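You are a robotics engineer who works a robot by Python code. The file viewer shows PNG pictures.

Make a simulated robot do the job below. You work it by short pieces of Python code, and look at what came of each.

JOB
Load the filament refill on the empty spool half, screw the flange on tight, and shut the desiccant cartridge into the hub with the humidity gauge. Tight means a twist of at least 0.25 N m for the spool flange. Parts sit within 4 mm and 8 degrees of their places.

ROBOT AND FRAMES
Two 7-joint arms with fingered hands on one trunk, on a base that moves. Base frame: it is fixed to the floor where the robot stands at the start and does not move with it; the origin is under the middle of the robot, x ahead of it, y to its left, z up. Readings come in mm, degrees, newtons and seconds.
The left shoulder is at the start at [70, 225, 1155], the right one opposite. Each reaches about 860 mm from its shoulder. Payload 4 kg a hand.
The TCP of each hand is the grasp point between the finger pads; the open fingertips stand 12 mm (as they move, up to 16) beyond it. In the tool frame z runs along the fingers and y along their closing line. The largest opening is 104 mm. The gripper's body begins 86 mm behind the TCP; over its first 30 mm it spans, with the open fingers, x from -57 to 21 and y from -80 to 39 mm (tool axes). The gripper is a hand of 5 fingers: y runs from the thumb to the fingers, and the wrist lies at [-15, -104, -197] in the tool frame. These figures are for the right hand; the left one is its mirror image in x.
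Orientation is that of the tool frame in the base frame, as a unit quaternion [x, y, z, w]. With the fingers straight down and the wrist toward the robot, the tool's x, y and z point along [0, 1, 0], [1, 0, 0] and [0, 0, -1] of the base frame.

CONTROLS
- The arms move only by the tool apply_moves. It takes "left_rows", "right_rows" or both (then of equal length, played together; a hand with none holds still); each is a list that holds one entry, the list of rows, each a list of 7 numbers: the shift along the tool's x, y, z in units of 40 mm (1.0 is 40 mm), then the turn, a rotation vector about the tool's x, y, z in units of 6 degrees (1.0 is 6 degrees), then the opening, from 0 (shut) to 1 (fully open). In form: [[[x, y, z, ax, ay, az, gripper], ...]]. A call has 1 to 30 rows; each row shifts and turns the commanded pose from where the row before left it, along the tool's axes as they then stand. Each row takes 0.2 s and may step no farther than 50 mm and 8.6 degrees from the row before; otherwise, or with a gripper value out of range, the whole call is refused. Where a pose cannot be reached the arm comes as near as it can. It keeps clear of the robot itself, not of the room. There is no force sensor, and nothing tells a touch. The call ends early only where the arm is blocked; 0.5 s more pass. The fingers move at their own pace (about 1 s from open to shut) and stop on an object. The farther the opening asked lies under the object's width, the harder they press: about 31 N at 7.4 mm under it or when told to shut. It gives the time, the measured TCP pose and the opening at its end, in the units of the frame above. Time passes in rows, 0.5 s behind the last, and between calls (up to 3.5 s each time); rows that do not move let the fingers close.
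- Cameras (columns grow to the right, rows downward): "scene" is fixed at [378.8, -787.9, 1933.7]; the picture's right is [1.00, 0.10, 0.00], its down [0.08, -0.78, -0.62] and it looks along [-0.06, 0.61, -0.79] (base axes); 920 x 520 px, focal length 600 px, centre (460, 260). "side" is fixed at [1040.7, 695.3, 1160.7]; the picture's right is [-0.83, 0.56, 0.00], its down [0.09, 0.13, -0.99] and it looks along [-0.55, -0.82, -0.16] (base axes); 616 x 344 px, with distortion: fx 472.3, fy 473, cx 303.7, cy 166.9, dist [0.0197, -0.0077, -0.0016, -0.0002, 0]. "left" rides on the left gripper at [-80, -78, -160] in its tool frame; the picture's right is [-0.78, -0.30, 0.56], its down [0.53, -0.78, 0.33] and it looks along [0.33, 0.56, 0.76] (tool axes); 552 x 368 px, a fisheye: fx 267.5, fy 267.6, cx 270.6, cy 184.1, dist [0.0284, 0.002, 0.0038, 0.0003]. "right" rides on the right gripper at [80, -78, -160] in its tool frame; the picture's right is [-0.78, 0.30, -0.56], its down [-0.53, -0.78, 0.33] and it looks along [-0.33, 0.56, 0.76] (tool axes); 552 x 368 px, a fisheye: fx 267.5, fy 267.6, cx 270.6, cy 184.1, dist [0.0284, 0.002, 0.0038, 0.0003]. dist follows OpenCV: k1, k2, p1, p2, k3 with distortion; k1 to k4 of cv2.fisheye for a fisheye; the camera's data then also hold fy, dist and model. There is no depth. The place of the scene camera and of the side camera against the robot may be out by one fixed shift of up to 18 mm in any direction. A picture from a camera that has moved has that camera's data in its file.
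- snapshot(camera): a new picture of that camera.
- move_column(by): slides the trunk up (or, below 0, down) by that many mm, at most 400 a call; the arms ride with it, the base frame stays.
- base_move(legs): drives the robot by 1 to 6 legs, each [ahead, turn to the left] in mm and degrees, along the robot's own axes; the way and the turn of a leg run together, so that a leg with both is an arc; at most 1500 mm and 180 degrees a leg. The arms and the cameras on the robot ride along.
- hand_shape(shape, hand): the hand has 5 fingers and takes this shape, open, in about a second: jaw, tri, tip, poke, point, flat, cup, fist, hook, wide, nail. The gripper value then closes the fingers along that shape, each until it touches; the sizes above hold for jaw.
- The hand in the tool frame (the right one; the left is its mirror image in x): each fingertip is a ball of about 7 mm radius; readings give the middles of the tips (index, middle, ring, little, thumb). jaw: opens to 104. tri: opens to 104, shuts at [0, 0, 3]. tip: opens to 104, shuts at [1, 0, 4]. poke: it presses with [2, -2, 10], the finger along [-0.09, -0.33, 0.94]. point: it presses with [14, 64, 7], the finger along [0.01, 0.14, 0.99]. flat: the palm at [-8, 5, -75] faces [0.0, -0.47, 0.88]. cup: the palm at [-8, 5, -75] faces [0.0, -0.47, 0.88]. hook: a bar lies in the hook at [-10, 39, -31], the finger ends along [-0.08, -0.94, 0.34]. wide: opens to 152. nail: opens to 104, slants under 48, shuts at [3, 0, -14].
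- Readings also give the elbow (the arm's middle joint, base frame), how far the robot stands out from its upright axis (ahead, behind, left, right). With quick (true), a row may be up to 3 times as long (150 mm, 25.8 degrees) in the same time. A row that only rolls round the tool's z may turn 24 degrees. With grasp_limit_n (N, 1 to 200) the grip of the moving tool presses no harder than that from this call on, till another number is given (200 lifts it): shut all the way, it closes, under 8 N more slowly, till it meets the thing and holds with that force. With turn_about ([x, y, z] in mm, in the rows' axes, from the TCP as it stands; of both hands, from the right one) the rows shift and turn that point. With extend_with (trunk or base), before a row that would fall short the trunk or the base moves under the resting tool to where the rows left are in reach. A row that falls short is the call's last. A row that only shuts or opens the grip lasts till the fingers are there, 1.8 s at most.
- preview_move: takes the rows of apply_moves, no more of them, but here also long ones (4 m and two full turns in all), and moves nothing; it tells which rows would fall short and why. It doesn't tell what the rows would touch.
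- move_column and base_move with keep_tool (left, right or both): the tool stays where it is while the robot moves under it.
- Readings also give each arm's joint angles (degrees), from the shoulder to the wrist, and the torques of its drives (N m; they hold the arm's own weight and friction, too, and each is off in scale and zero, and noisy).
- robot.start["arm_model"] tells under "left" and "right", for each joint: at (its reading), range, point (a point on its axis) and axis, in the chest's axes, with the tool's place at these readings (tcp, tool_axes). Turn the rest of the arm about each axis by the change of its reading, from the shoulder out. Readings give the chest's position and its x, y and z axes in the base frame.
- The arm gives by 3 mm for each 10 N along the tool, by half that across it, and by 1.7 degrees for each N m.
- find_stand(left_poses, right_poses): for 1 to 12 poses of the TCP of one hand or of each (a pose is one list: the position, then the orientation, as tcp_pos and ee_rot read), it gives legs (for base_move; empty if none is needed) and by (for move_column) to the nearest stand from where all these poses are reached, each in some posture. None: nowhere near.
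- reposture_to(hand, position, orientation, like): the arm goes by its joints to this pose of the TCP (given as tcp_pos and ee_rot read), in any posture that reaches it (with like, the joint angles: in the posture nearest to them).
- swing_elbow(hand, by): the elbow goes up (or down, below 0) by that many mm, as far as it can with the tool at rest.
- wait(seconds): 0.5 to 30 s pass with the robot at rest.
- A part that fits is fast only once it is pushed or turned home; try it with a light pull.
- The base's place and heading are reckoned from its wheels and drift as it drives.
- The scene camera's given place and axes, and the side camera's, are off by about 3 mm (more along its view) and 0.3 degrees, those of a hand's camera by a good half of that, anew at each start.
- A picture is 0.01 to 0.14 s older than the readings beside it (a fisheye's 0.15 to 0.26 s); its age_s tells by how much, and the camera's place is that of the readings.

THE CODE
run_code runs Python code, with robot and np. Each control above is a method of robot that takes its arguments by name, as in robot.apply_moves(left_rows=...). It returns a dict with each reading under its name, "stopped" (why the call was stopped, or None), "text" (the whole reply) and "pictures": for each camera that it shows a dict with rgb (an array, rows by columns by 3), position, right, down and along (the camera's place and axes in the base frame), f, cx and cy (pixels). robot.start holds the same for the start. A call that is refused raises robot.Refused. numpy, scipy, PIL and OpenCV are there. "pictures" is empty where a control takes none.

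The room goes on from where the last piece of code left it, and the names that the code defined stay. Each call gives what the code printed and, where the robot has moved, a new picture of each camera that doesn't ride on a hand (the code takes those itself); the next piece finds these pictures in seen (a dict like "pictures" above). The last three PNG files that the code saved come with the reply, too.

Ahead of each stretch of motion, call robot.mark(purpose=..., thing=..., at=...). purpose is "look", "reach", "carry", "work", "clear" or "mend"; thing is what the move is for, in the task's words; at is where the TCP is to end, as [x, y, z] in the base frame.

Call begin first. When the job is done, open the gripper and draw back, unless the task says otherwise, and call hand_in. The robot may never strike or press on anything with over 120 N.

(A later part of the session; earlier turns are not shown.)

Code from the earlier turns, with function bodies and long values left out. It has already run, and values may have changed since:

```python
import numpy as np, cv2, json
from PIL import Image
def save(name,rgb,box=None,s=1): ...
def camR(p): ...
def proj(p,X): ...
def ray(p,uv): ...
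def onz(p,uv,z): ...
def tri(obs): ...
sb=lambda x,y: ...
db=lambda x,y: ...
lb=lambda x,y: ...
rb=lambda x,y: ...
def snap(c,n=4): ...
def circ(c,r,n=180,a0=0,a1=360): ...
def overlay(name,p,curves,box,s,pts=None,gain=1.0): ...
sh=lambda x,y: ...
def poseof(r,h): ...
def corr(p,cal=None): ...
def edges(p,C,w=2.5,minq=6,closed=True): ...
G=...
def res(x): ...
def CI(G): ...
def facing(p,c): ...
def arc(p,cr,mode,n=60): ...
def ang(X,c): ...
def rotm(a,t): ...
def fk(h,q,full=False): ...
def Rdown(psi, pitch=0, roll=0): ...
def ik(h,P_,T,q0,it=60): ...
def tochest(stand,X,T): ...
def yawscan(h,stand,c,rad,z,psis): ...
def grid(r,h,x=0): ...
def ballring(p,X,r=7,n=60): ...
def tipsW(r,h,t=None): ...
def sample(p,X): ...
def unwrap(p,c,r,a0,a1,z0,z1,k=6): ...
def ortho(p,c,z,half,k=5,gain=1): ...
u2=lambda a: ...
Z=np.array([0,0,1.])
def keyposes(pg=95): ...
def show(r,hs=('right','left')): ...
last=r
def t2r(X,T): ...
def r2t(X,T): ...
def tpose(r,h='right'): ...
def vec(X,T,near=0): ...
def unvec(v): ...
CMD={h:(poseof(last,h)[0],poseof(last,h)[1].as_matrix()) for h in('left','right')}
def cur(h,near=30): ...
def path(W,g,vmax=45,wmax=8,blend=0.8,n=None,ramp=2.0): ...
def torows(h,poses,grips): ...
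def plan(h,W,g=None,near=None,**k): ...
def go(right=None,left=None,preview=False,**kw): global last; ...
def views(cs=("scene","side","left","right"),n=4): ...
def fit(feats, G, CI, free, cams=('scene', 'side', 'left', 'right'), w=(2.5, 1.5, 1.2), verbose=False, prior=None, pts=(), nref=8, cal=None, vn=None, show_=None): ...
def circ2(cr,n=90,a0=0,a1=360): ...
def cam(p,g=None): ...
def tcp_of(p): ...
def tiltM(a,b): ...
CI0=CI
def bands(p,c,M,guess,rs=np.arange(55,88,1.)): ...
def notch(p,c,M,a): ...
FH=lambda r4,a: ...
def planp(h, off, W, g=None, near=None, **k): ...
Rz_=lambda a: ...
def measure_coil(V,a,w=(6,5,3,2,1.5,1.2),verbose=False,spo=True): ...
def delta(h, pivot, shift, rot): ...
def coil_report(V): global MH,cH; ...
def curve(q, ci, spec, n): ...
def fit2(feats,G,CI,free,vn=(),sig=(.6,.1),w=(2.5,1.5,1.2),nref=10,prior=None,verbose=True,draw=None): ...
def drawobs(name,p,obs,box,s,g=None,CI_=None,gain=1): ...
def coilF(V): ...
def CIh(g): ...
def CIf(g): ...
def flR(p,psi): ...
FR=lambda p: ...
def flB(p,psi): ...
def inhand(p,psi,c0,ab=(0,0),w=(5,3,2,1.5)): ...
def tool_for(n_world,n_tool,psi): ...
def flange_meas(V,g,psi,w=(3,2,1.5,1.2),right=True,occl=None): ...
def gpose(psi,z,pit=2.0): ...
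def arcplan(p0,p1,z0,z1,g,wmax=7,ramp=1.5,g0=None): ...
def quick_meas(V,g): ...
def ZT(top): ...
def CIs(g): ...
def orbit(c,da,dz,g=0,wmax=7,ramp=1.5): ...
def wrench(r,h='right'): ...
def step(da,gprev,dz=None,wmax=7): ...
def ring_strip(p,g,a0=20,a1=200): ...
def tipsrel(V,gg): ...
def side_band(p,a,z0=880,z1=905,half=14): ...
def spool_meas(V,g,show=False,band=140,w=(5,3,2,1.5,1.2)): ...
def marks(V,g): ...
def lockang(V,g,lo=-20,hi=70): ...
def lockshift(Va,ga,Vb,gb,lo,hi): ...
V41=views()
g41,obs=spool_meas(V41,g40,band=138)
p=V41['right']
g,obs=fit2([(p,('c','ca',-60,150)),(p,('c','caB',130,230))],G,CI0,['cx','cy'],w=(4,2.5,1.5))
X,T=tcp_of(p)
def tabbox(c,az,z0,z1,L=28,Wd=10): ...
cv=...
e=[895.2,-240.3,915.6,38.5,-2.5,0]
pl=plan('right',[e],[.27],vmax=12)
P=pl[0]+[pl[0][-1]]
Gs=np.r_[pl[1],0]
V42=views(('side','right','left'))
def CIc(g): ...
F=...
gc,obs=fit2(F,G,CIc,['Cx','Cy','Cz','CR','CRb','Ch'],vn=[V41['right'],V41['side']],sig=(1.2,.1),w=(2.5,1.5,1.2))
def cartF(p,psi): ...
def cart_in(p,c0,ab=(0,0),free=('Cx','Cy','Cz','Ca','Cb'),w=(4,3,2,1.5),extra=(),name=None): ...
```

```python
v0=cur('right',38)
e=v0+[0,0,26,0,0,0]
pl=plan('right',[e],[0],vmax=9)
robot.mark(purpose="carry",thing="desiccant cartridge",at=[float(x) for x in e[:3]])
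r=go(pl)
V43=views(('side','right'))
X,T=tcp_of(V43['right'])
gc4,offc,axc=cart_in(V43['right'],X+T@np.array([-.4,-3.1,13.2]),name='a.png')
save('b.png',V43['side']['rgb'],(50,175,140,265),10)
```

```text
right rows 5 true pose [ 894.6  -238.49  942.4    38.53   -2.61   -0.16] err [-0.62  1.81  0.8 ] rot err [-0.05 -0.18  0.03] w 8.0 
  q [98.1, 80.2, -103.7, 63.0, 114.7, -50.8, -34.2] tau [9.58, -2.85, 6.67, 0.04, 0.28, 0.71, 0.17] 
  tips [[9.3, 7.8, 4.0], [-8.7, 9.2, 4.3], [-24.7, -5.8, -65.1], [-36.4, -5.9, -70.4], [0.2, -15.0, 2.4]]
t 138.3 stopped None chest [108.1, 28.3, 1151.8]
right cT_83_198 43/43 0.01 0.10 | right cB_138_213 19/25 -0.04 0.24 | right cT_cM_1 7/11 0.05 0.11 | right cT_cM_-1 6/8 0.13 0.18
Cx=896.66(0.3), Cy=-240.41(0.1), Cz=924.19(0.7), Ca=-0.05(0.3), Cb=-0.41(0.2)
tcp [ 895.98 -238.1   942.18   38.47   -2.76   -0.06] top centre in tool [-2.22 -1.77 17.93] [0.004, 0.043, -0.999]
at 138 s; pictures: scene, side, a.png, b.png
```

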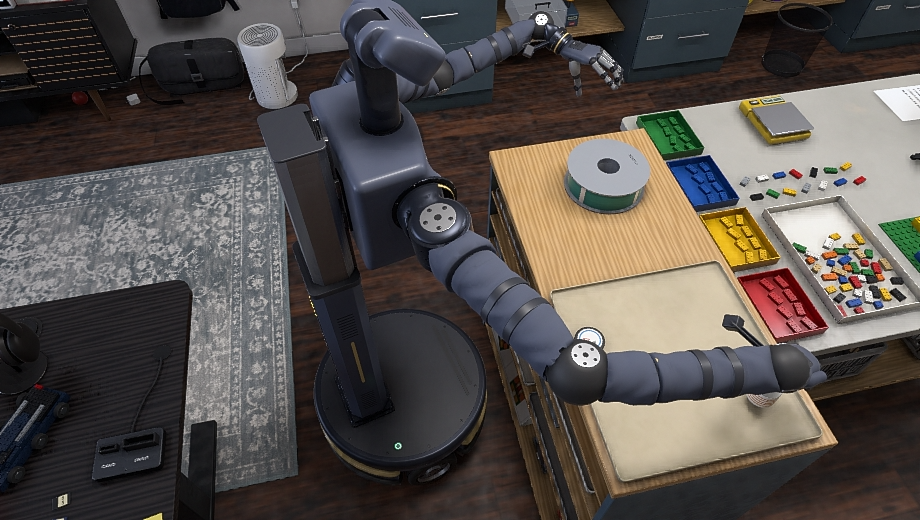

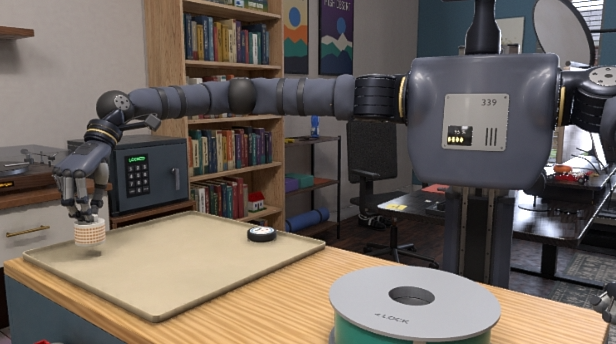

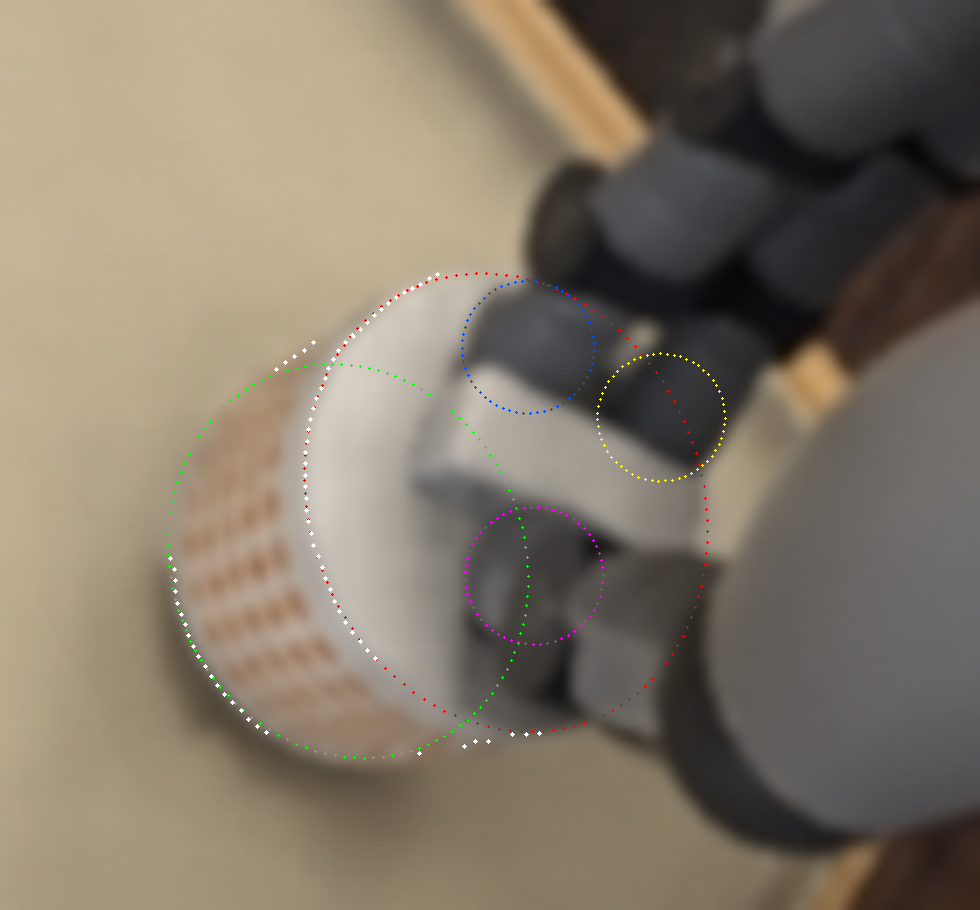

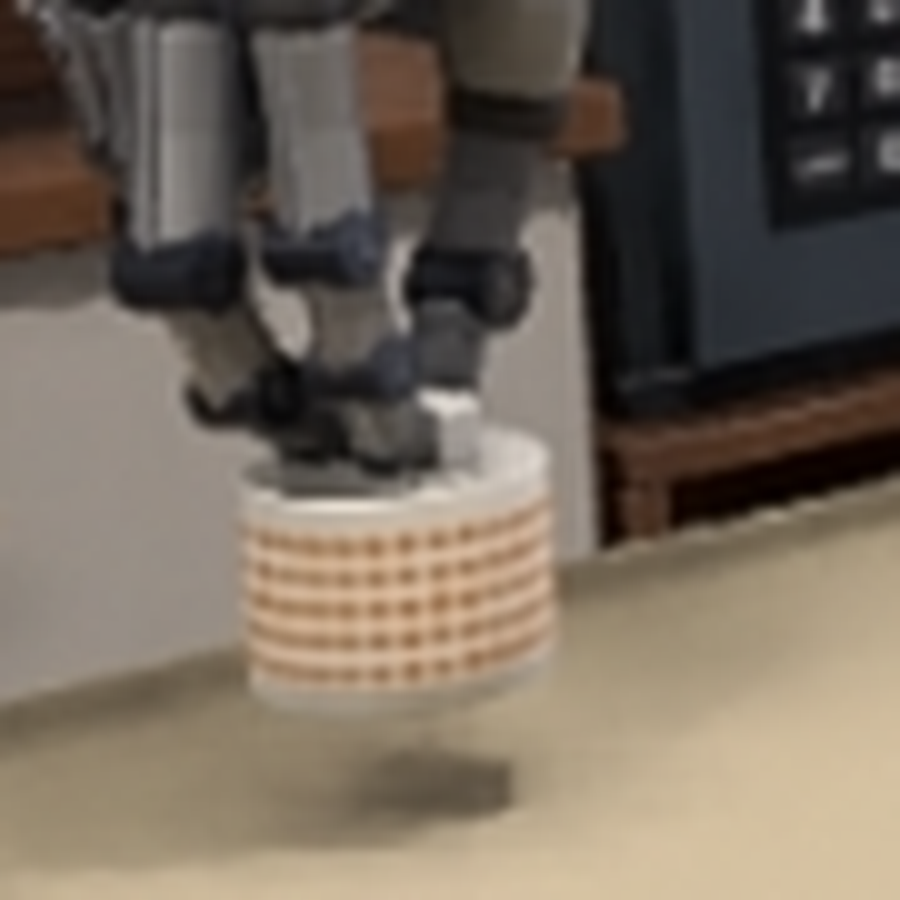

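```python
v0=cur('right',38);hc=np.array([632.8,322.6]);ps=45
e=hc+2.6*np.array(u2(ps))[:2]
W=[[v0[0]-45,v0[1]+95,975,39.5,-2.5,0],[e[0]+50,e[1]-105,1003,44,-2.5,0],[e[0]+3,e[1]-6,997,ps,-2.5,0],[*e,987,ps,-2.5,0]]
pl=plan('right',W,[0]*4,vmax=38,ramp=3)
print(len(pl[0]))
robot.mark(purpose="carry",thing="desiccant cartridge",at=[float(e[0]),float(e[1]),987.])
r=go(pl)
V44=views()
save('a.png',V44['right']['rgb'],(160,160,340,320),6)
save('b.png',V44['side']['rgb'],(350,200,480,320),8)
save('c.png',V44['left']['rgb'],(360,20,480,140),8)
```

```text
20
right rows 20 true pose [632.9  326.07 987.8   45.16  -2.92  -0.18] err [-1.76  1.61  0.8 ] rot err [ 0.18 -0.42  0.16] w 5.2 
  q [106.0, 22.4, -105.5, 95.9, 66.4, -60.1, 68.7] tau [16.31, 0.71, 6.81, -1.65, -0.68, 0.31, 0.12] 
  tips [[10.1, 8.3, 5.0], [-9.9, 8.9, 3.0], [-25.8, -4.1, -65.2], [-37.4, -4.4, -70.5], [0.9, -13.5, 2.7]]
t 142.9 stopped None chest [109.1, 28.0, 1150.0]
at 143 s; pictures: scene, side, a.png, b.png, c.png
```

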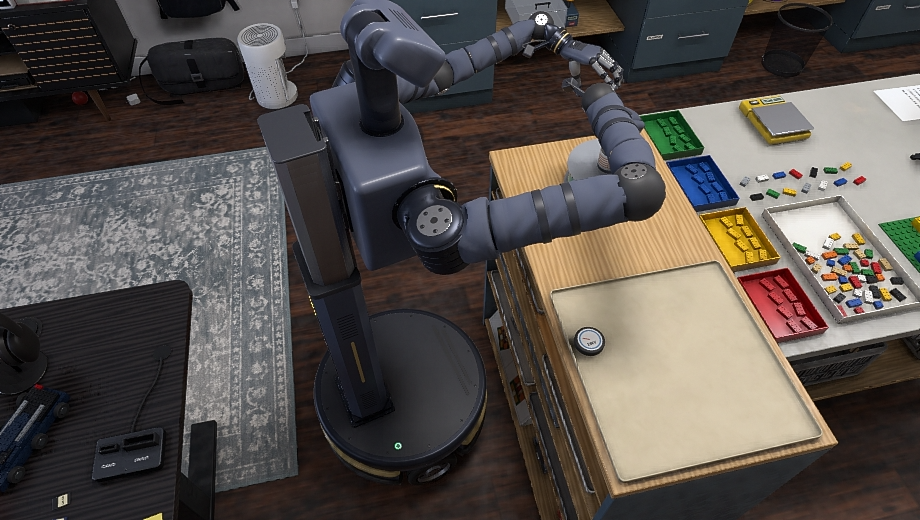

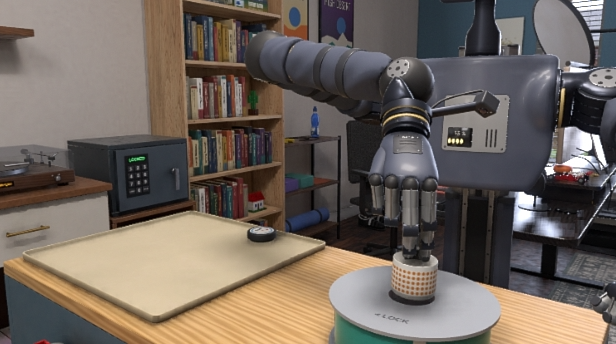

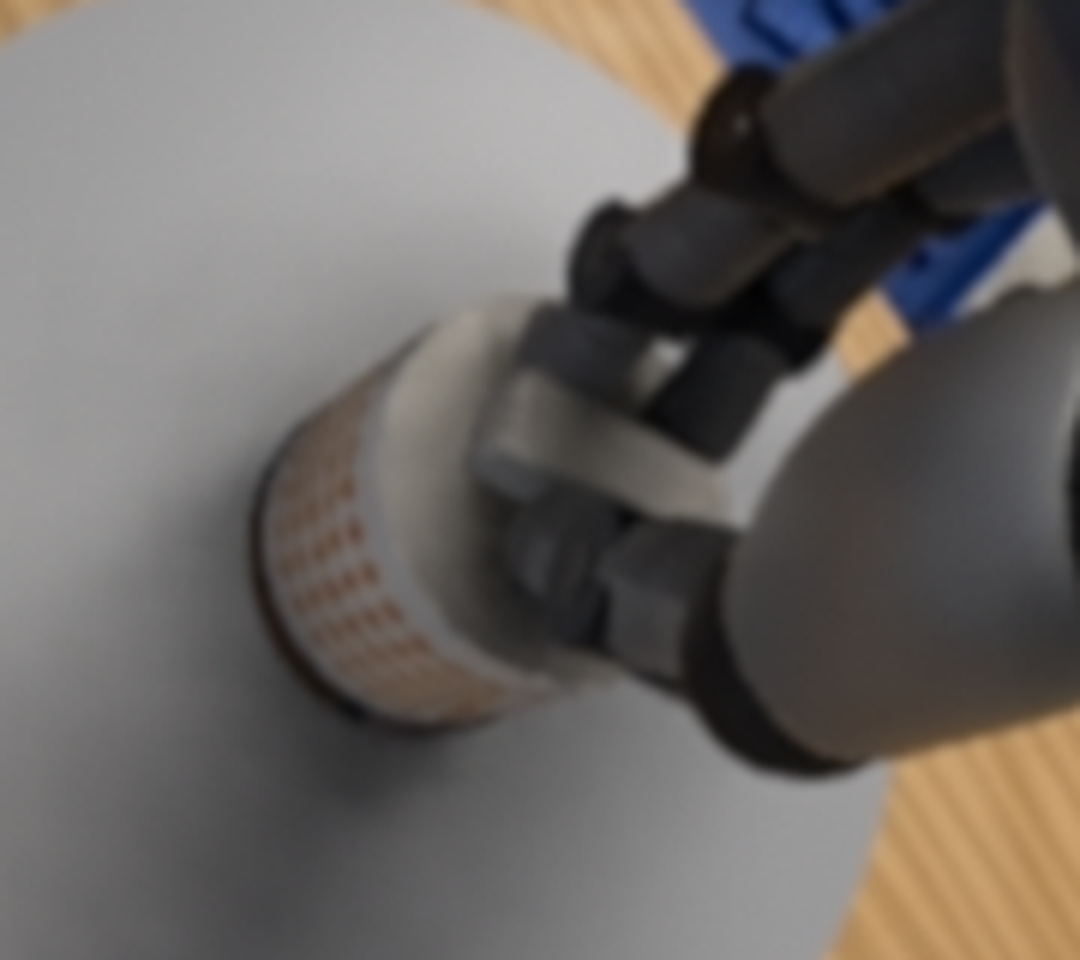

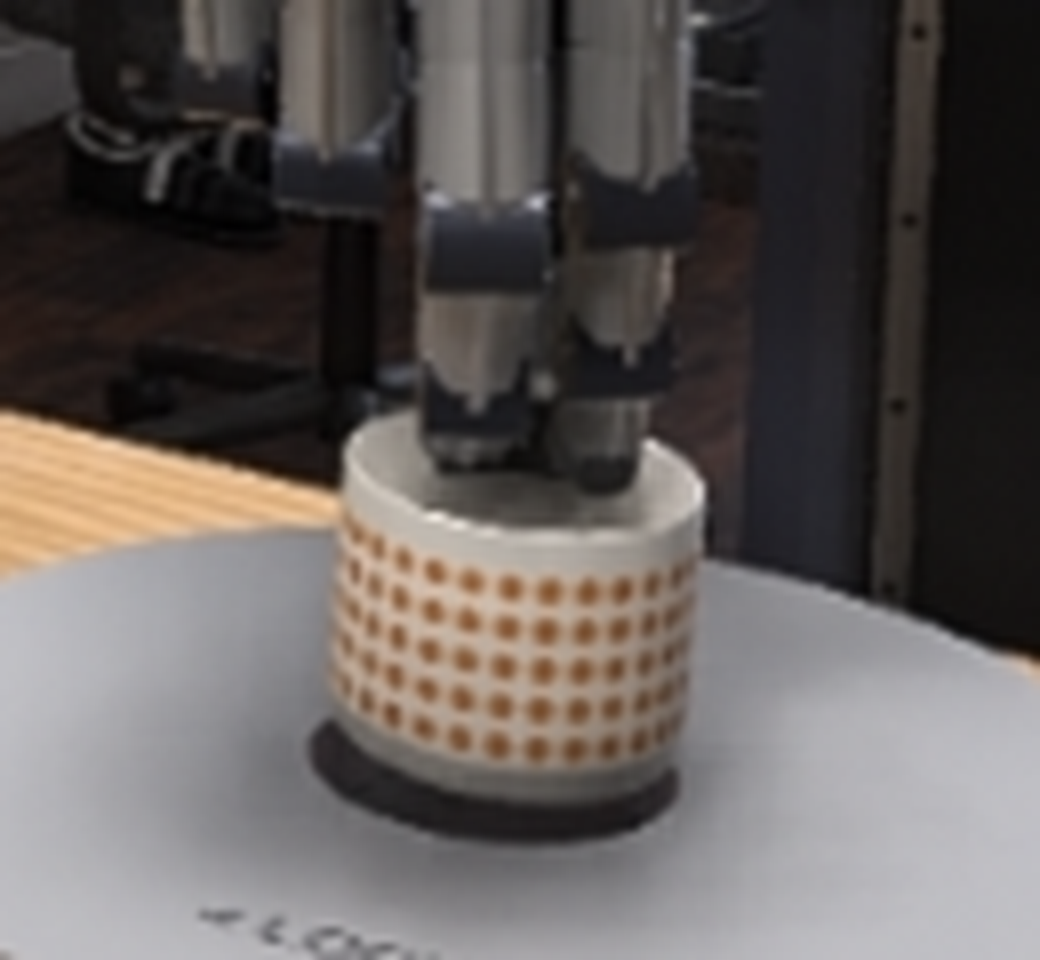

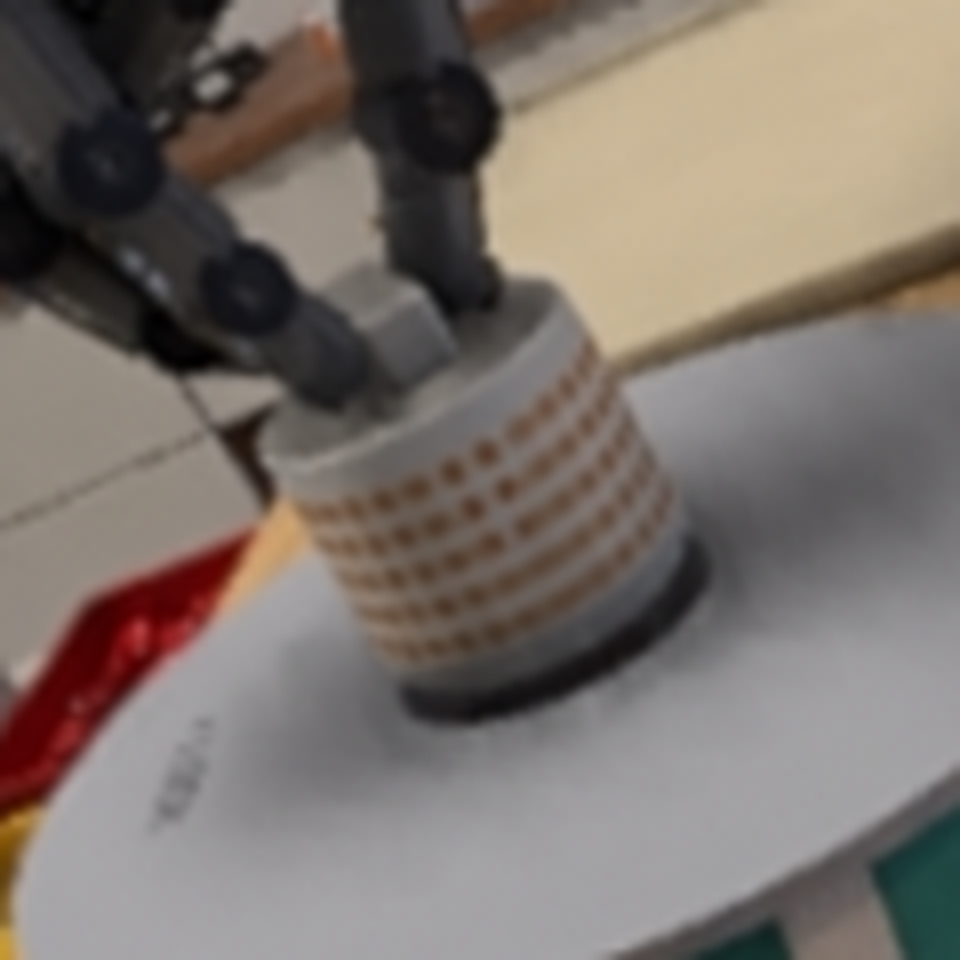

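```python
def cart_vs_hole(V,g,c0,ab=(0,0),bottom=True,w=(3,2,1.5,1.2)):
    l,d,p=V['left'],V['side'],V['right'];psi=round(vec(*tcp_of(p))[3])
    F=[(l,('c','fO',80,180)),(l,('c','fO',0,60)),(l,('c','fI',50,160)),(l,('c','spO',193,212)),(l,('c','spU',75,185)),
       (d,('c','fO',-30,110)),(d,('c','fO',250,300)),(d,('c','fO',130,165)),(d,('c','fI',-30,115)),
       (p,('c','fO',psi-20,psi+150)),(p,('c','fI',psi+100,psi+175)),
       (p,('c','cT',psi+45,psi+160)),(p,('s','cT','cM',1,.1,.6)),(p,('s','cT','cM',-1,.2,.6)),
       (d,('s','cT','cM',1,.1,.75)),(d,('s','cT','cM',-1,.1,.75)),(l,('s','cT','cM',1,.1,.8)),(l,('s','cT','cM',-1,.1,.8)),(d,('c','cT',135,165)),(d,('c','cT',275,305)),(l,('c','cT',205,240))]
    if bottom: F+=[(d,('c','cB',-10,100)),(l,('c','cB',50,150)),(p,('c','cB',psi+100,psi+175))]
    g,obs=fit2(F,dict(g,Cx=c0[0],Cy=c0[1],Cz=c0[2],Ca=ab[0],Cb=ab[1],**{k:G[k] for k in('CR','CRb','Ch')}),CIc,['Fx','Fy','Fz','Cx','Cy','Cz','Ca','Cb'],vn=[l,p],sig=(1.5,.2),w=w)
    ci=CIc(g);print('top - hole',ci['cT'][0]-[g['Fx'],g['Fy'],g['Fz']],'bottom - hole',ci['cB'][0]-[g['Fx'],g['Fy'],g['Fz']])
    ims=[]
    for q,box,s in((d,(375,235,455,315),6),(l,(380,45,460,125),6),(p,(190,195,280,285),16/3)):
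        pts=np.vstack([ob[3][ob[5]] for ob in obs if ob[0] is q])
        ims.append(overlay(None,cam(q),[circ2(ci[k],90) for k in('cT','cB','fI')],box,s,pts=pts)[:480,:480])
    Image.fromarray(np.hstack(ims)).save('a.png')
    return g
g44=cart_vs_hole(V44,g41,(631,324.5,972))
```

```text
left fO_80_180 70/70 0.02 0.08 | left fO_0_60 25/26 0.13 0.13 | left fI_50_160 23/23 -0.04 0.05 | left spO_193_212 10/10 0.08 0.11 | left spU_75_185 70/70 -0.18 0.19 | side fO_-30_110 70/70 0.09 0.14 | side fO_250_300 31/31 0.03 0.13 | side fO_130_165 17/20 0.14 0.16 | side fI_-30_115 32/32 0.06 0.06 | right fO_25_195 67/70 -0.02 0.09 | right fI_145_220 27/27 0.00 0.02 | right cT_90_205 30/44 -0.33 0.52 | right cT_cM_1 6/8 -0.33 0.41 | right cT_cM_-1 8/8 0.27 0.27 | side cT_cM_1 12/13 0.09 0.14 | side cT_cM_-1 11/13 -0.04 0.13 | left cT_cM_1 14/15 0.18 0.18 | left cT_cM_-1 13/15 -0.16 0.30 | side cT_135_165 8/8 -0.10 0.10 | side cT_275_305 8/8 -0.02 0.03 | left cT_205_240 3/8 -0.79 0.79 | side cB_-10_100 25/25 -0.21 0.21 | left cB_50_150 19/20 0.40 0.49 | right cB_145_220 26/26 -0.01 0.05
Fx=632.22(0.3), Fy=322.23(0.3), Fz=925.10(0.2), Cx=631.22(0.3), Cy=325.33(0.3), Cz=972.57(0.2), Ca=-3.45(0.3), Cb=0.09(0.2)
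view noise [('left', [1.84, 0.02, -0.43, -0.04, 0.17, 0.18]), ('right', [-0.99, 0.37, 1.17, 0.01, -0.04, 0.01])]
top - hole [-1.01  3.1  47.47] bottom - hole [-1.07  0.65  6.84]
at 143 s; pictures: a.png
```

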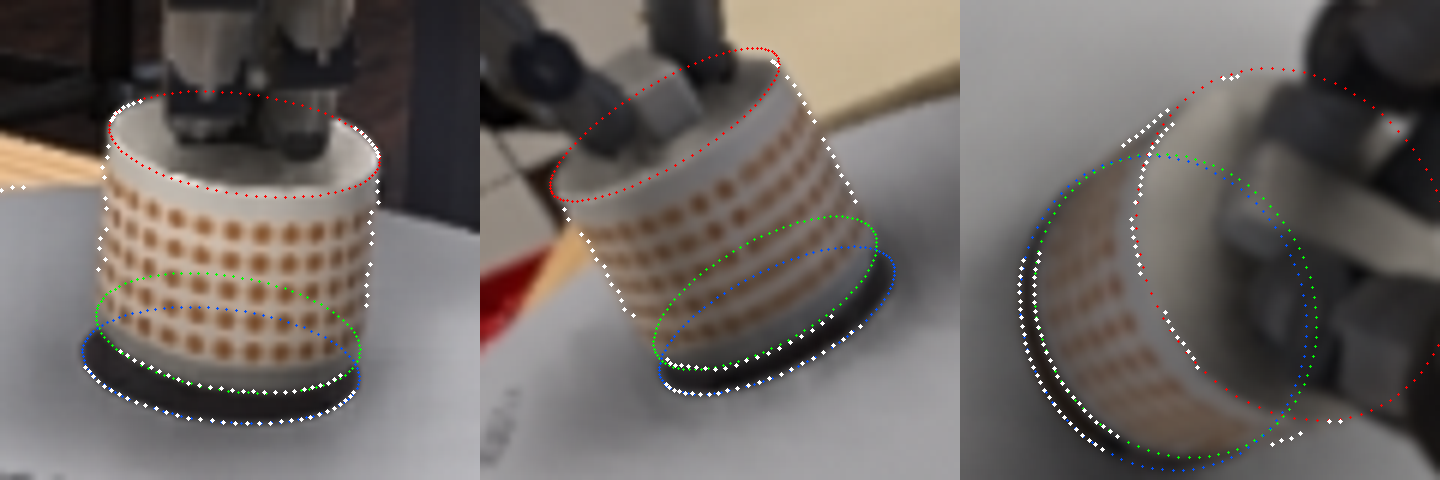

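```python
ci=CIc(g44);M=ci['cT'][2];c=ci['cT'][0]
L_,R_=cam(V44['left']),cam(V44['right'])
for n_,a,b in(('DIP',(250,290),(600,250)),('PIP',(110,165),(740,120)),('thumbIP',(450,120),(565,550))):
    ua=np.array(a)/8+(360,20)-.5;ub=np.array(b)/6+(160,160)-.5
    o=tri([(L_,ua),(R_,ub)]);Pp=o[0] if isinstance(o,tuple) else o
    q=Rz_(-45)@(M.T@(Pp-c));print(n_,'along y',q[0],'along x',q[1],'height over body',q[2],o)
X,T=tcp_of(V44['right'])
for t in np.array(last['right_fingertips'])[[0,1,4]]: print(Rz_(-45)@(M.T@(X+T@t-c)))
```

```text
DIP along y 14.410249472459963 along x 16.31175884653631 height over body 25.672253682045103 (array([629.91, 348.56, 996.89]), [array([-0.2, -0. ]), array([-0.3,  0.3])])
PIP along y 20.367328024613922 along x 15.866352214866584 height over body 50.57493997951812 (array([ 634.48,  353.95, 1021.51]), [array([-0.5, -0.1]), array([-0.5,  0.6])])
thumbIP along y -23.178065165857614 along x 10.228401560859117 height over body 28.37570532338899 (array([ 607.64,  317.9 , 1001.48]), [array([-0.3, -0. ]), array([-0.4,  0.4])])
[ 9.86  9.47 11.34]
[ 10.26 -10.6   12.56]
[-12.06   0.28  11.16]
at 143 s; pictures: none, as the robot has not moved
```

```python
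NEAR=45
X,T=tpose(last);Xc,Tc=r2t(*CMD['right'])
piv=ci['cB'][0]+(Xc-X)
v1=delta('right',piv,np.array([1.07,-.65,-2]),[3.4,-.1,0])
v2=v1+[0,0,-14,0,0,0]
print(cur('right',45),v1,v2)
P=[unvec((cur('right',45)+v1)/2),unvec(v1),unvec(v1+[0,0,-3,0,0,0]),unvec(v1+[0,0,-7,0,0,0]),unvec(v1+[0,0,-11,0,0,0]),unvec(v2)]
robot.mark(purpose="carry",thing="desiccant cartridge",at=[float(x) for x in v2[:3]])
r=go((P,np.zeros(len(P))))
V45=views(n=3)
save('b.png',V45['side']['rgb'],(350,200,480,320),6)
save('c.png',V45['left']['rgb'],(360,20,480,140),6)
g45=cart_vs_hole(V45,g44,(632.2,322.2,956.6),bottom=False)
```

```text
[634.64 324.44 987.    45.    -2.5    0.  ] [635.61 320.47 985.09  45.05  -4.98   2.33] [635.61 320.47 971.09  45.05  -4.98   2.33]
right rows 6 true pose [634.36 322.66 971.4   45.1   -4.95   2.14] err [-1.28  2.17  0.31] rot err [-0.16 -0.12  0.05] w 7.4 
  q [103.5, 24.9, -105.8, 98.5, 61.3, -57.3, 72.3] tau [16.24, -0.28, 7.27, -1.31, -0.63, 0.17, 0.11] 
  tips [[8.8, 6.8, 3.8], [-8.7, 8.5, 4.0], [-25.8, -4.1, -65.2], [-37.4, -4.4, -70.5], [0.6, -13.2, 2.4]]
t 144.5 stopped None chest [109.2, 28.0, 1150.0]
left fO_80_180 70/70 0.02 0.08 | left fO_0_60 25/26 0.11 0.14 | left fI_50_160 23/23 0.27 0.27 | left spO_193_212 10/10 0.10 0.10 | left spU_75_185 70/70 -0.22 0.28 | side fO_-30_110 70/70 0.04 0.10 | side fO_250_300 31/31 0.10 0.13 | side fO_130_165 17/20 0.17 0.17 | side fI_-30_115 22/32 0.09 0.41 | right fO_25_195 67/70 0.00 0.17 | right fI_145_220 24/28 0.05 0.18 | right cT_90_205 30/45 0.06 0.16 | right cT_cM_1 4/8 0.29 0.52 | right cT_cM_-1 6/8 0.33 0.66 | side cT_cM_1 13/14 -0.13 0.27 | side cT_cM_-1 10/14 -0.21 0.25 | left cT_cM_1 12/15 0.08 0.54 | left cT_cM_-1 8/14 0.06 0.45 | side cT_135_165 8/8 -0.30 0.30 | side cT_275_305 6/8 0.63 0.63 | left cT_205_240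 6/8 0.30 0.65
Fx=632.08(0.3), Fy=322.20(0.3), Fz=924.97(0.2), Cx=630.83(0.3), Cy=320.41(0.3), Cz=958.07(0.2), Ca=5.51(0.4), Cb=-4.26(0.4)
view noise [('left', [2.22, 0.29, -0.33, 0.05, 0.15, 0.14]), ('right', [-0.67, -0.75, -1.39, -0.33, -0.19, -0.17])]
top - hole [-1.25 -1.79 33.1 ] bottom - hole [ 1.77  2.12 -7.31]
at 144 s; pictures: scene, side, b.png, c.png, a.png
```

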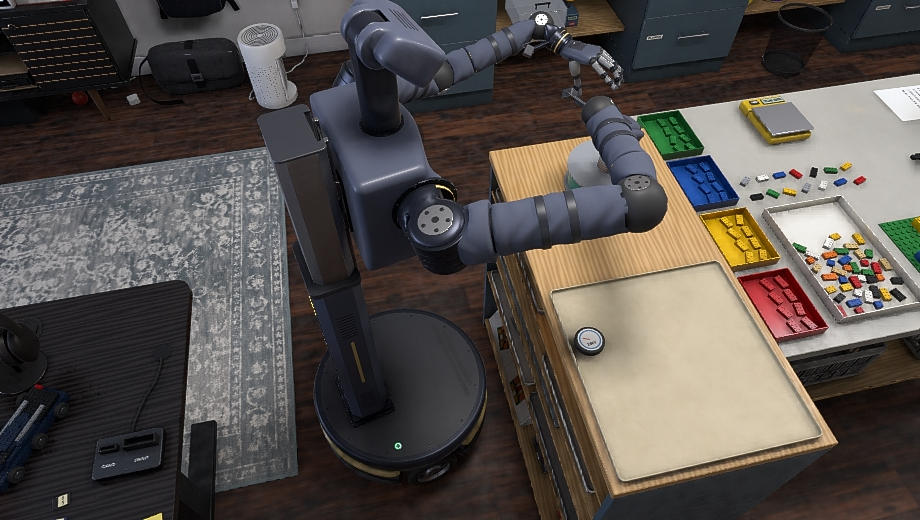

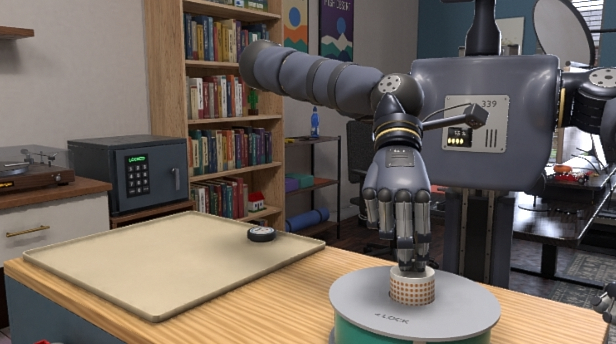

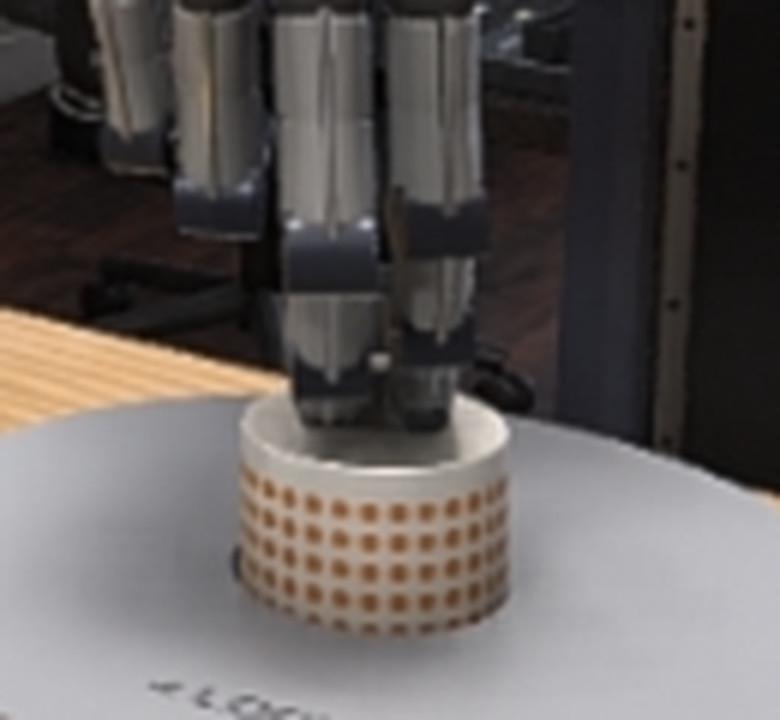

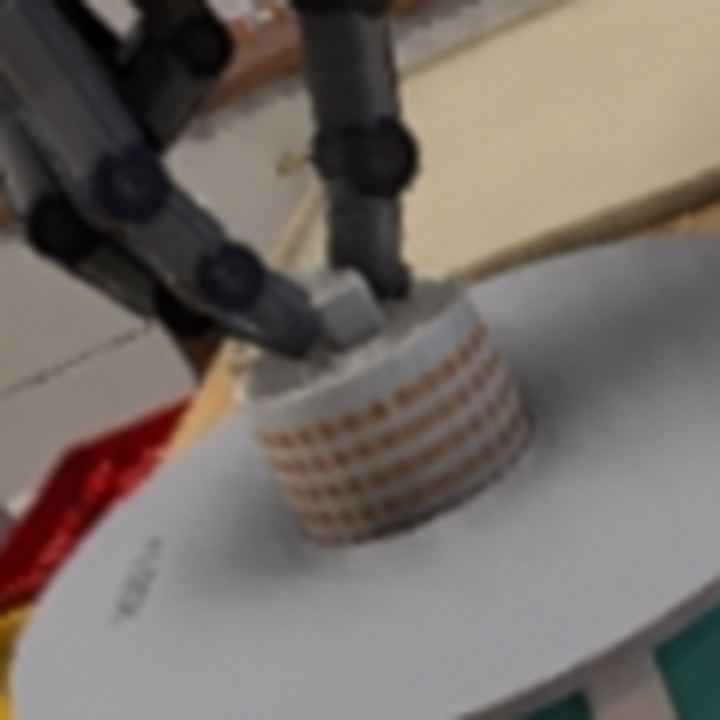

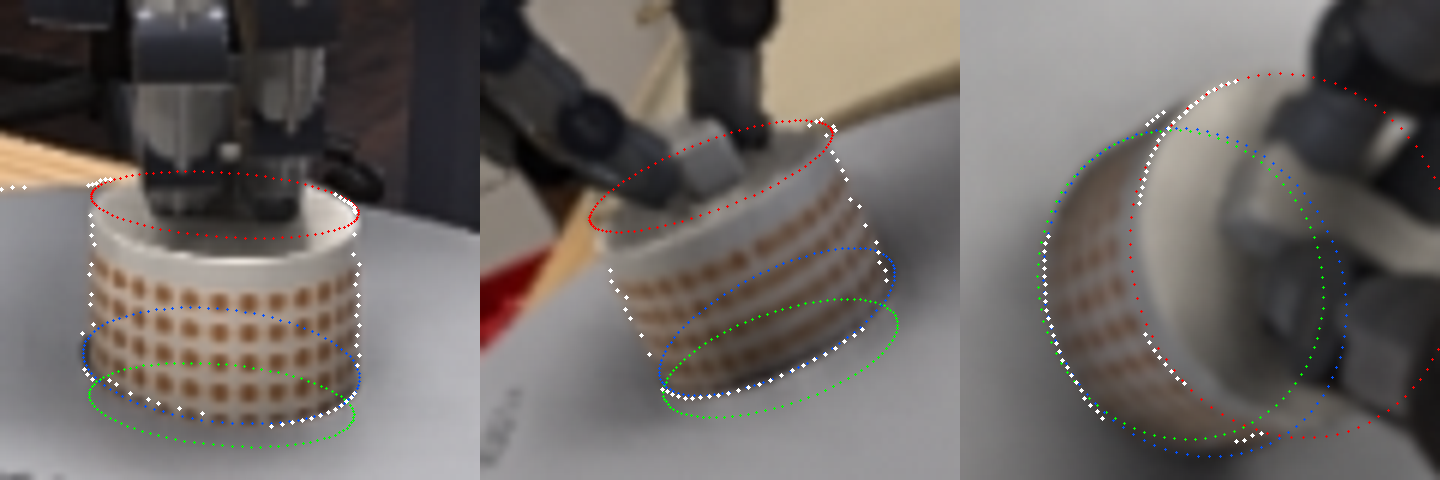

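```python
v3=cur('right',45)+[-.2,-.8,-24,0,0,0]
robot.mark(purpose="carry",thing="desiccant cartridge",at=[float(v3[0]),float(v3[1]),float(v3[2]-22)])
r=go(plan('right',[v3],[0],vmax=9))
ez=tpose(r)[0][2]-v3[2]
if ez<3.5:
    v4=v3+[0,0,-22,0,0,0]
    r=go(plan('right',[v4],[0],vmax=8))
V46=views(n=3)
save('b.png',V46['side']['rgb'],(350,220,480,330),7)
save('c.png',V46['left']['rgb'],(370,40,480,140),8)
save('a.png',V46['right']['rgb'],(180,160,340,320),6)
```

```text
right rows 5 true pose [633.45 321.67 947.8   45.1   -4.95   2.14] err [-1.99  1.97  0.71] rot err [-0.16 -0.12  0.05] w 1.6 
  q [101.8, 24.7, -107.7, 98.8, 58.2, -55.8, 74.6] tau [15.56, 0.93, 6.97, -1.44, -0.68, 0.19, 0.15] 
  tips [[7.9, 2.9, 2.7], [-8.5, 3.6, 3.4], [-25.2, -5.1, -64.7], [-36.2, -6.4, -71.0], [-0.3, -7.2, 2.3]]
t 146.0 stopped None chest [109.6, 29.2, 1148.1]
right rows 5 true pose [633.45 321.77 930.2   45.37  -5.27   2.25] err [-1.99  2.07  5.11] rot err [ 0.16 -0.26  0.31] w 0.1 
  q [99.7, 24.6, -108.1, 98.5, 55.2, -55.1, 75.9] tau [12.03, -0.12, 3.22, -0.53, 0.03, -0.31, 0.06] 
  tips [[8.7, 1.7, 4.2], [-9.0, 2.2, 2.7], [-25.2, -6.3, -65.3], [-35.8, -6.1, -70.9], [0.4, -4.6, 2.5]]
t 147.5 stopped None chest [107.9, 27.8, 1149.4]
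at 147 s; pictures: scene, side, b.png, c.png, a.png
```

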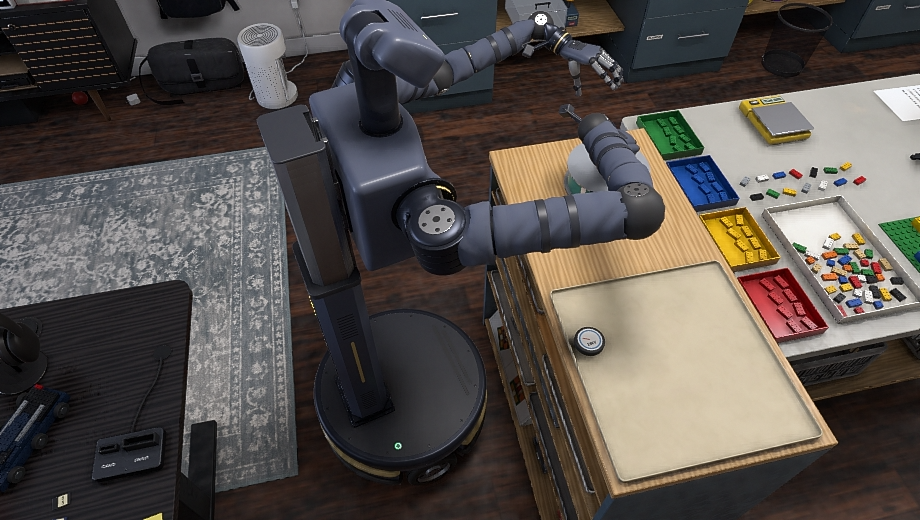

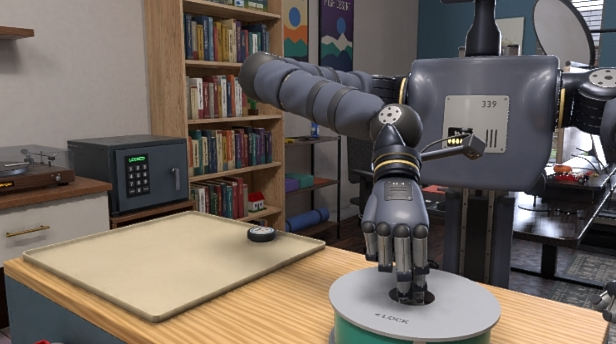

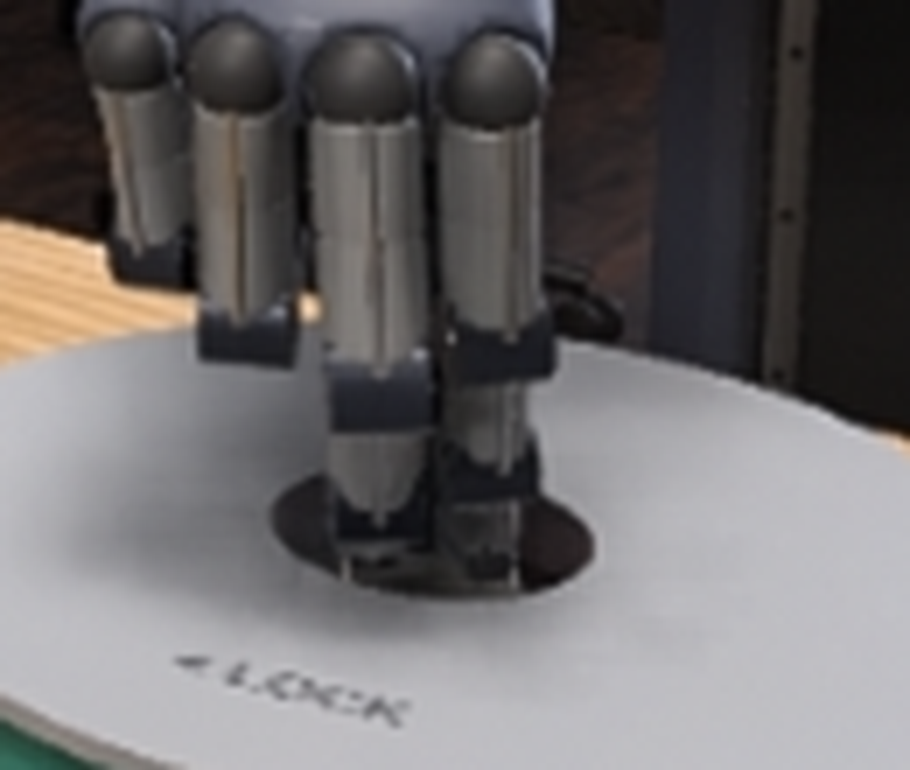

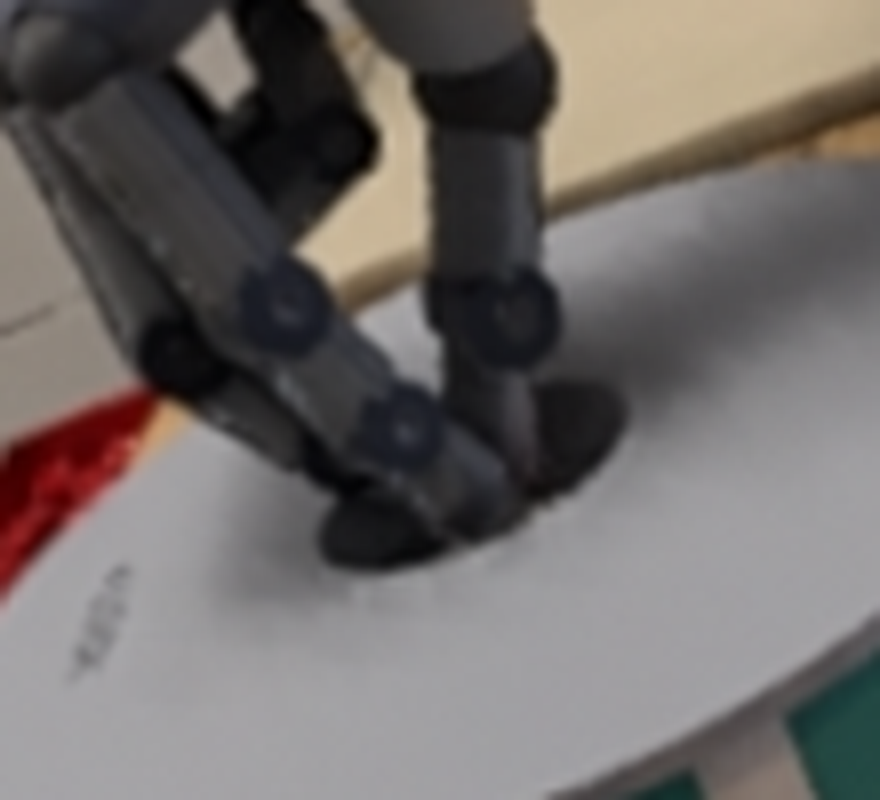

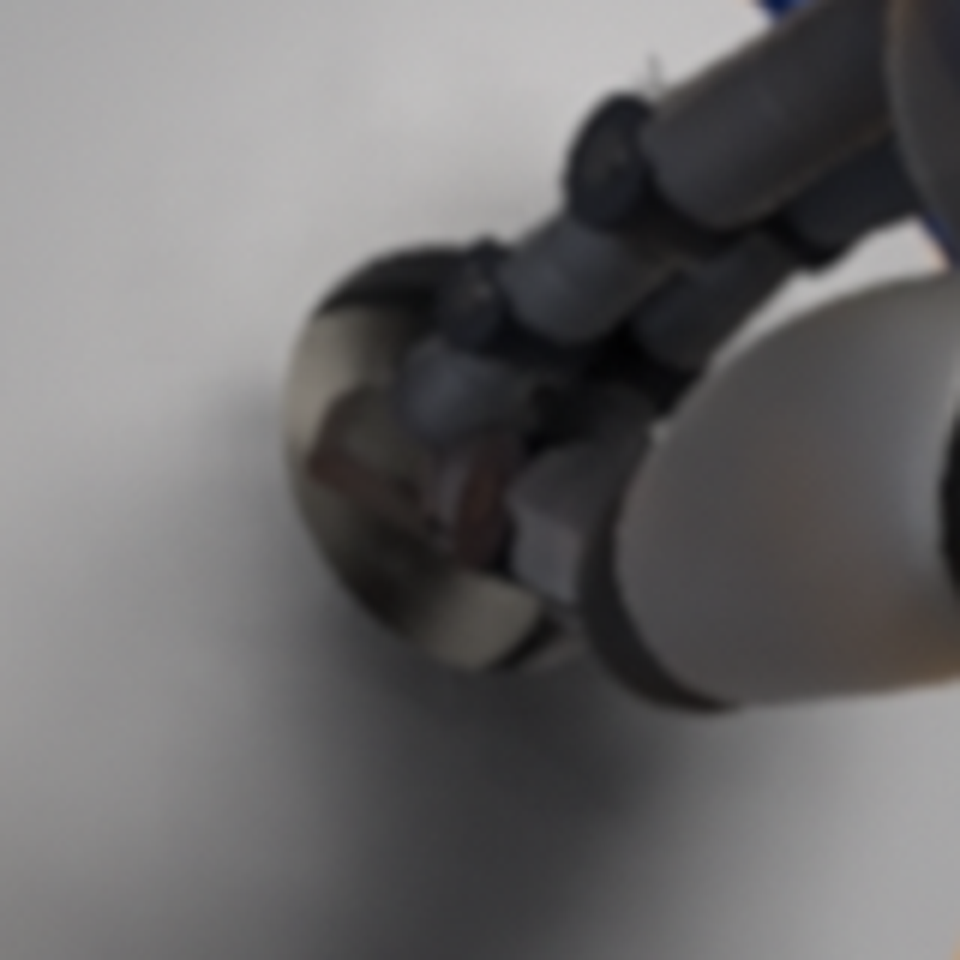

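```python
p=V46['right'];X,T=tcp_of(p);print(vec(X,T))
g,obs=fit2([(p,('c','fO',25,195)),(p,('c','fI',130,240))],g44,CIs,['Fx','Fy','Fz'],w=(3,2,1.5))
def dense(C,n=25): return np.vstack([np.linspace(a,b,n) for a,b in zip(C[:-1],C[1:])])
ims=[]
for dz in (-20.5,-16.5):
    zb=g['Fz']+dz
    cv=[circ((g['Fx'],g['Fy'],zb),26.1),circ((g['Fx'],g['Fy'],g['Fz']),27.3)]+[dense(b) for b in tabbox((g['Fx'],g['Fy']),-45,zb,zb+12)]
    ims.append(overlay(None,cam(p),cv,(215,190,295,280),9,gain=1.7))
Image.fromarray(np.hstack(ims)).save('a.png')
print('tips z rel flange top',[round((X+T@np.array(t))[2]-g['Fz'],1) for t in np.array(last['right_fingertips'])[[0,1,4]]])
```

```text
[634.69 320.58 930.28  45.01  -5.27   2.3 ]
right fO_25_195 65/70 -0.00 0.10 | right fI_130_240 46/48 -0.00 0.09
Fx=633.92(0.1), Fy=320.96(0.1), Fz=925.88(0.2)
tips z rel flange top [np.float64(0.7), np.float64(1.6), np.float64(1.5)]
at 147 s; pictures: a.png
```

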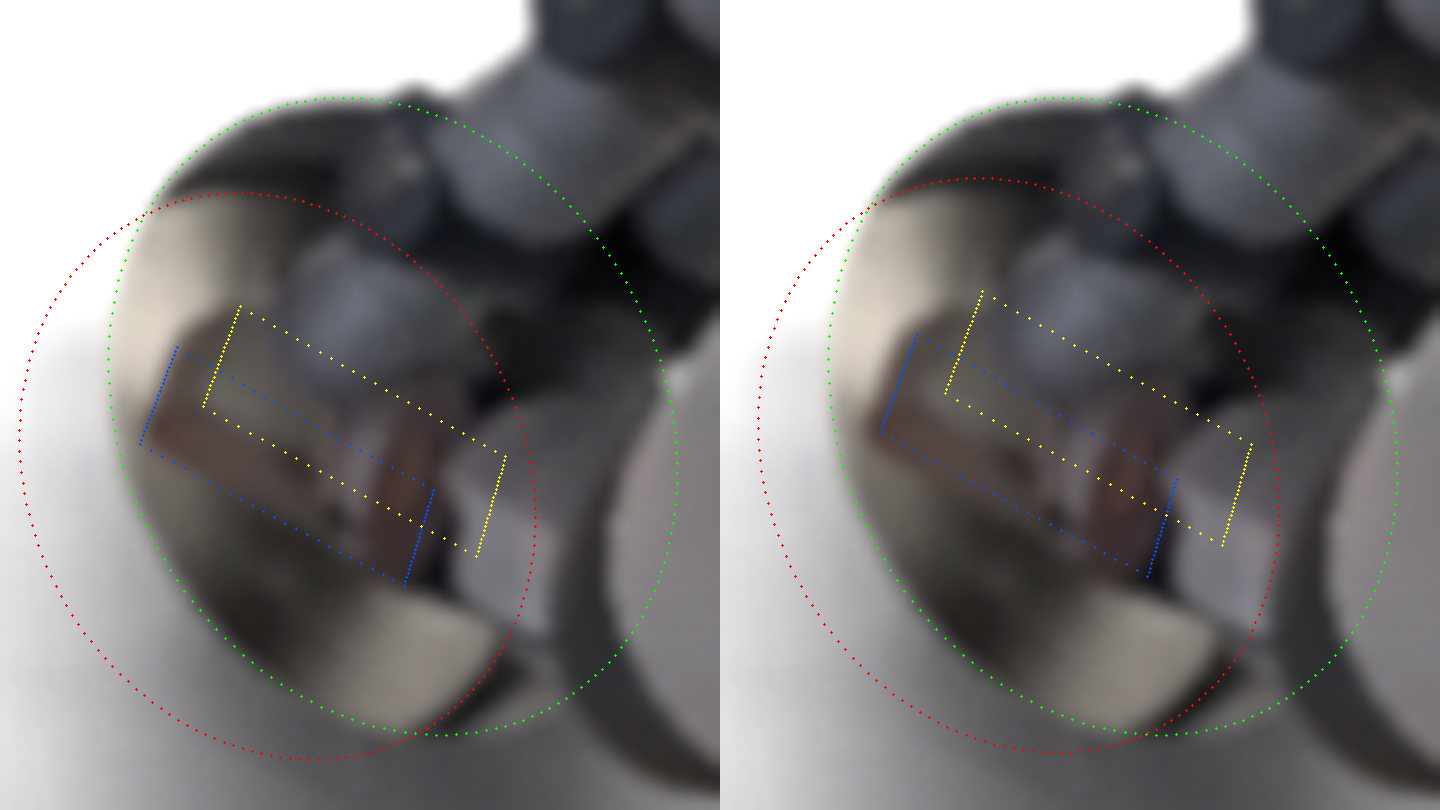

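```python
v0=cur('right',45);gp=np.array([579.4,-147.2]);ps=88
W=[[v0[0],v0[1],950,45,-4,2],[v0[0]-8,v0[1]-70,972,51,-3,1],[gp[0]+8,gp[1]+70,962,83,-1,0],[*gp,912,ps,-.8,0]]
pl=plan('right',W,[.02,.2,.8,.8],vmax=42)
for p_,g_ in zip(*pl): print(vec(*p_,60),round(g_,2))
go(pl,preview=True);
save('a.png',V46['side']['rgb'],(235,215,290,255),16)
save('b.png',V46['scene']['rgb'],(560,315,620,370),14)
```

```text
[635.41 319.67 934.99  45.03  -4.59   2.2 ] 0.01
[633.49 302.9  952.26  46.44  -3.88   1.8 ] 0.06
[629.51 268.14 965.6   49.44  -3.28   1.28] 0.15
[624.96 229.73 970.86  52.97  -2.89   0.96] 0.24
[620.17 190.53 970.19  56.79  -2.64   0.82] 0.31
[615.36 151.25 968.99  60.63  -2.4    0.7 ] 0.38
[610.56 111.98 967.79  64.48  -2.16   0.58] 0.45
[605.75  72.71 966.59  68.32  -1.92   0.46] 0.52
[600.94  33.44 965.38  72.17  -1.68   0.34] 0.6
[596.14  -5.83 964.18  76.01  -1.44   0.22] 0.67
[591.33 -45.09 962.95  79.86  -1.2    0.1 ] 0.74
[586.89 -82.05 954.76  83.2   -1.     0.02] 0.79
[ 583.07 -115.13  934.91   85.71   -0.89    0.  ] 0.8
[ 580.32 -139.18  917.73   87.43   -0.82    0.  ] 0.8
[ 579.4 -147.2  912.    88.    -0.8    0. ] 0.8
every row is in reach
right fingertips at the last pose, as now bent (base frame): [[573.0, -142.0, 909.0], [591.0, -143.0, 910.0], [607.0, -152.0, 978.0], [618.0, -152.0, 983.0], [582.0, -150.0, 910.0]]
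at 147 s; pictures: scene, side, a.png, b.png
```

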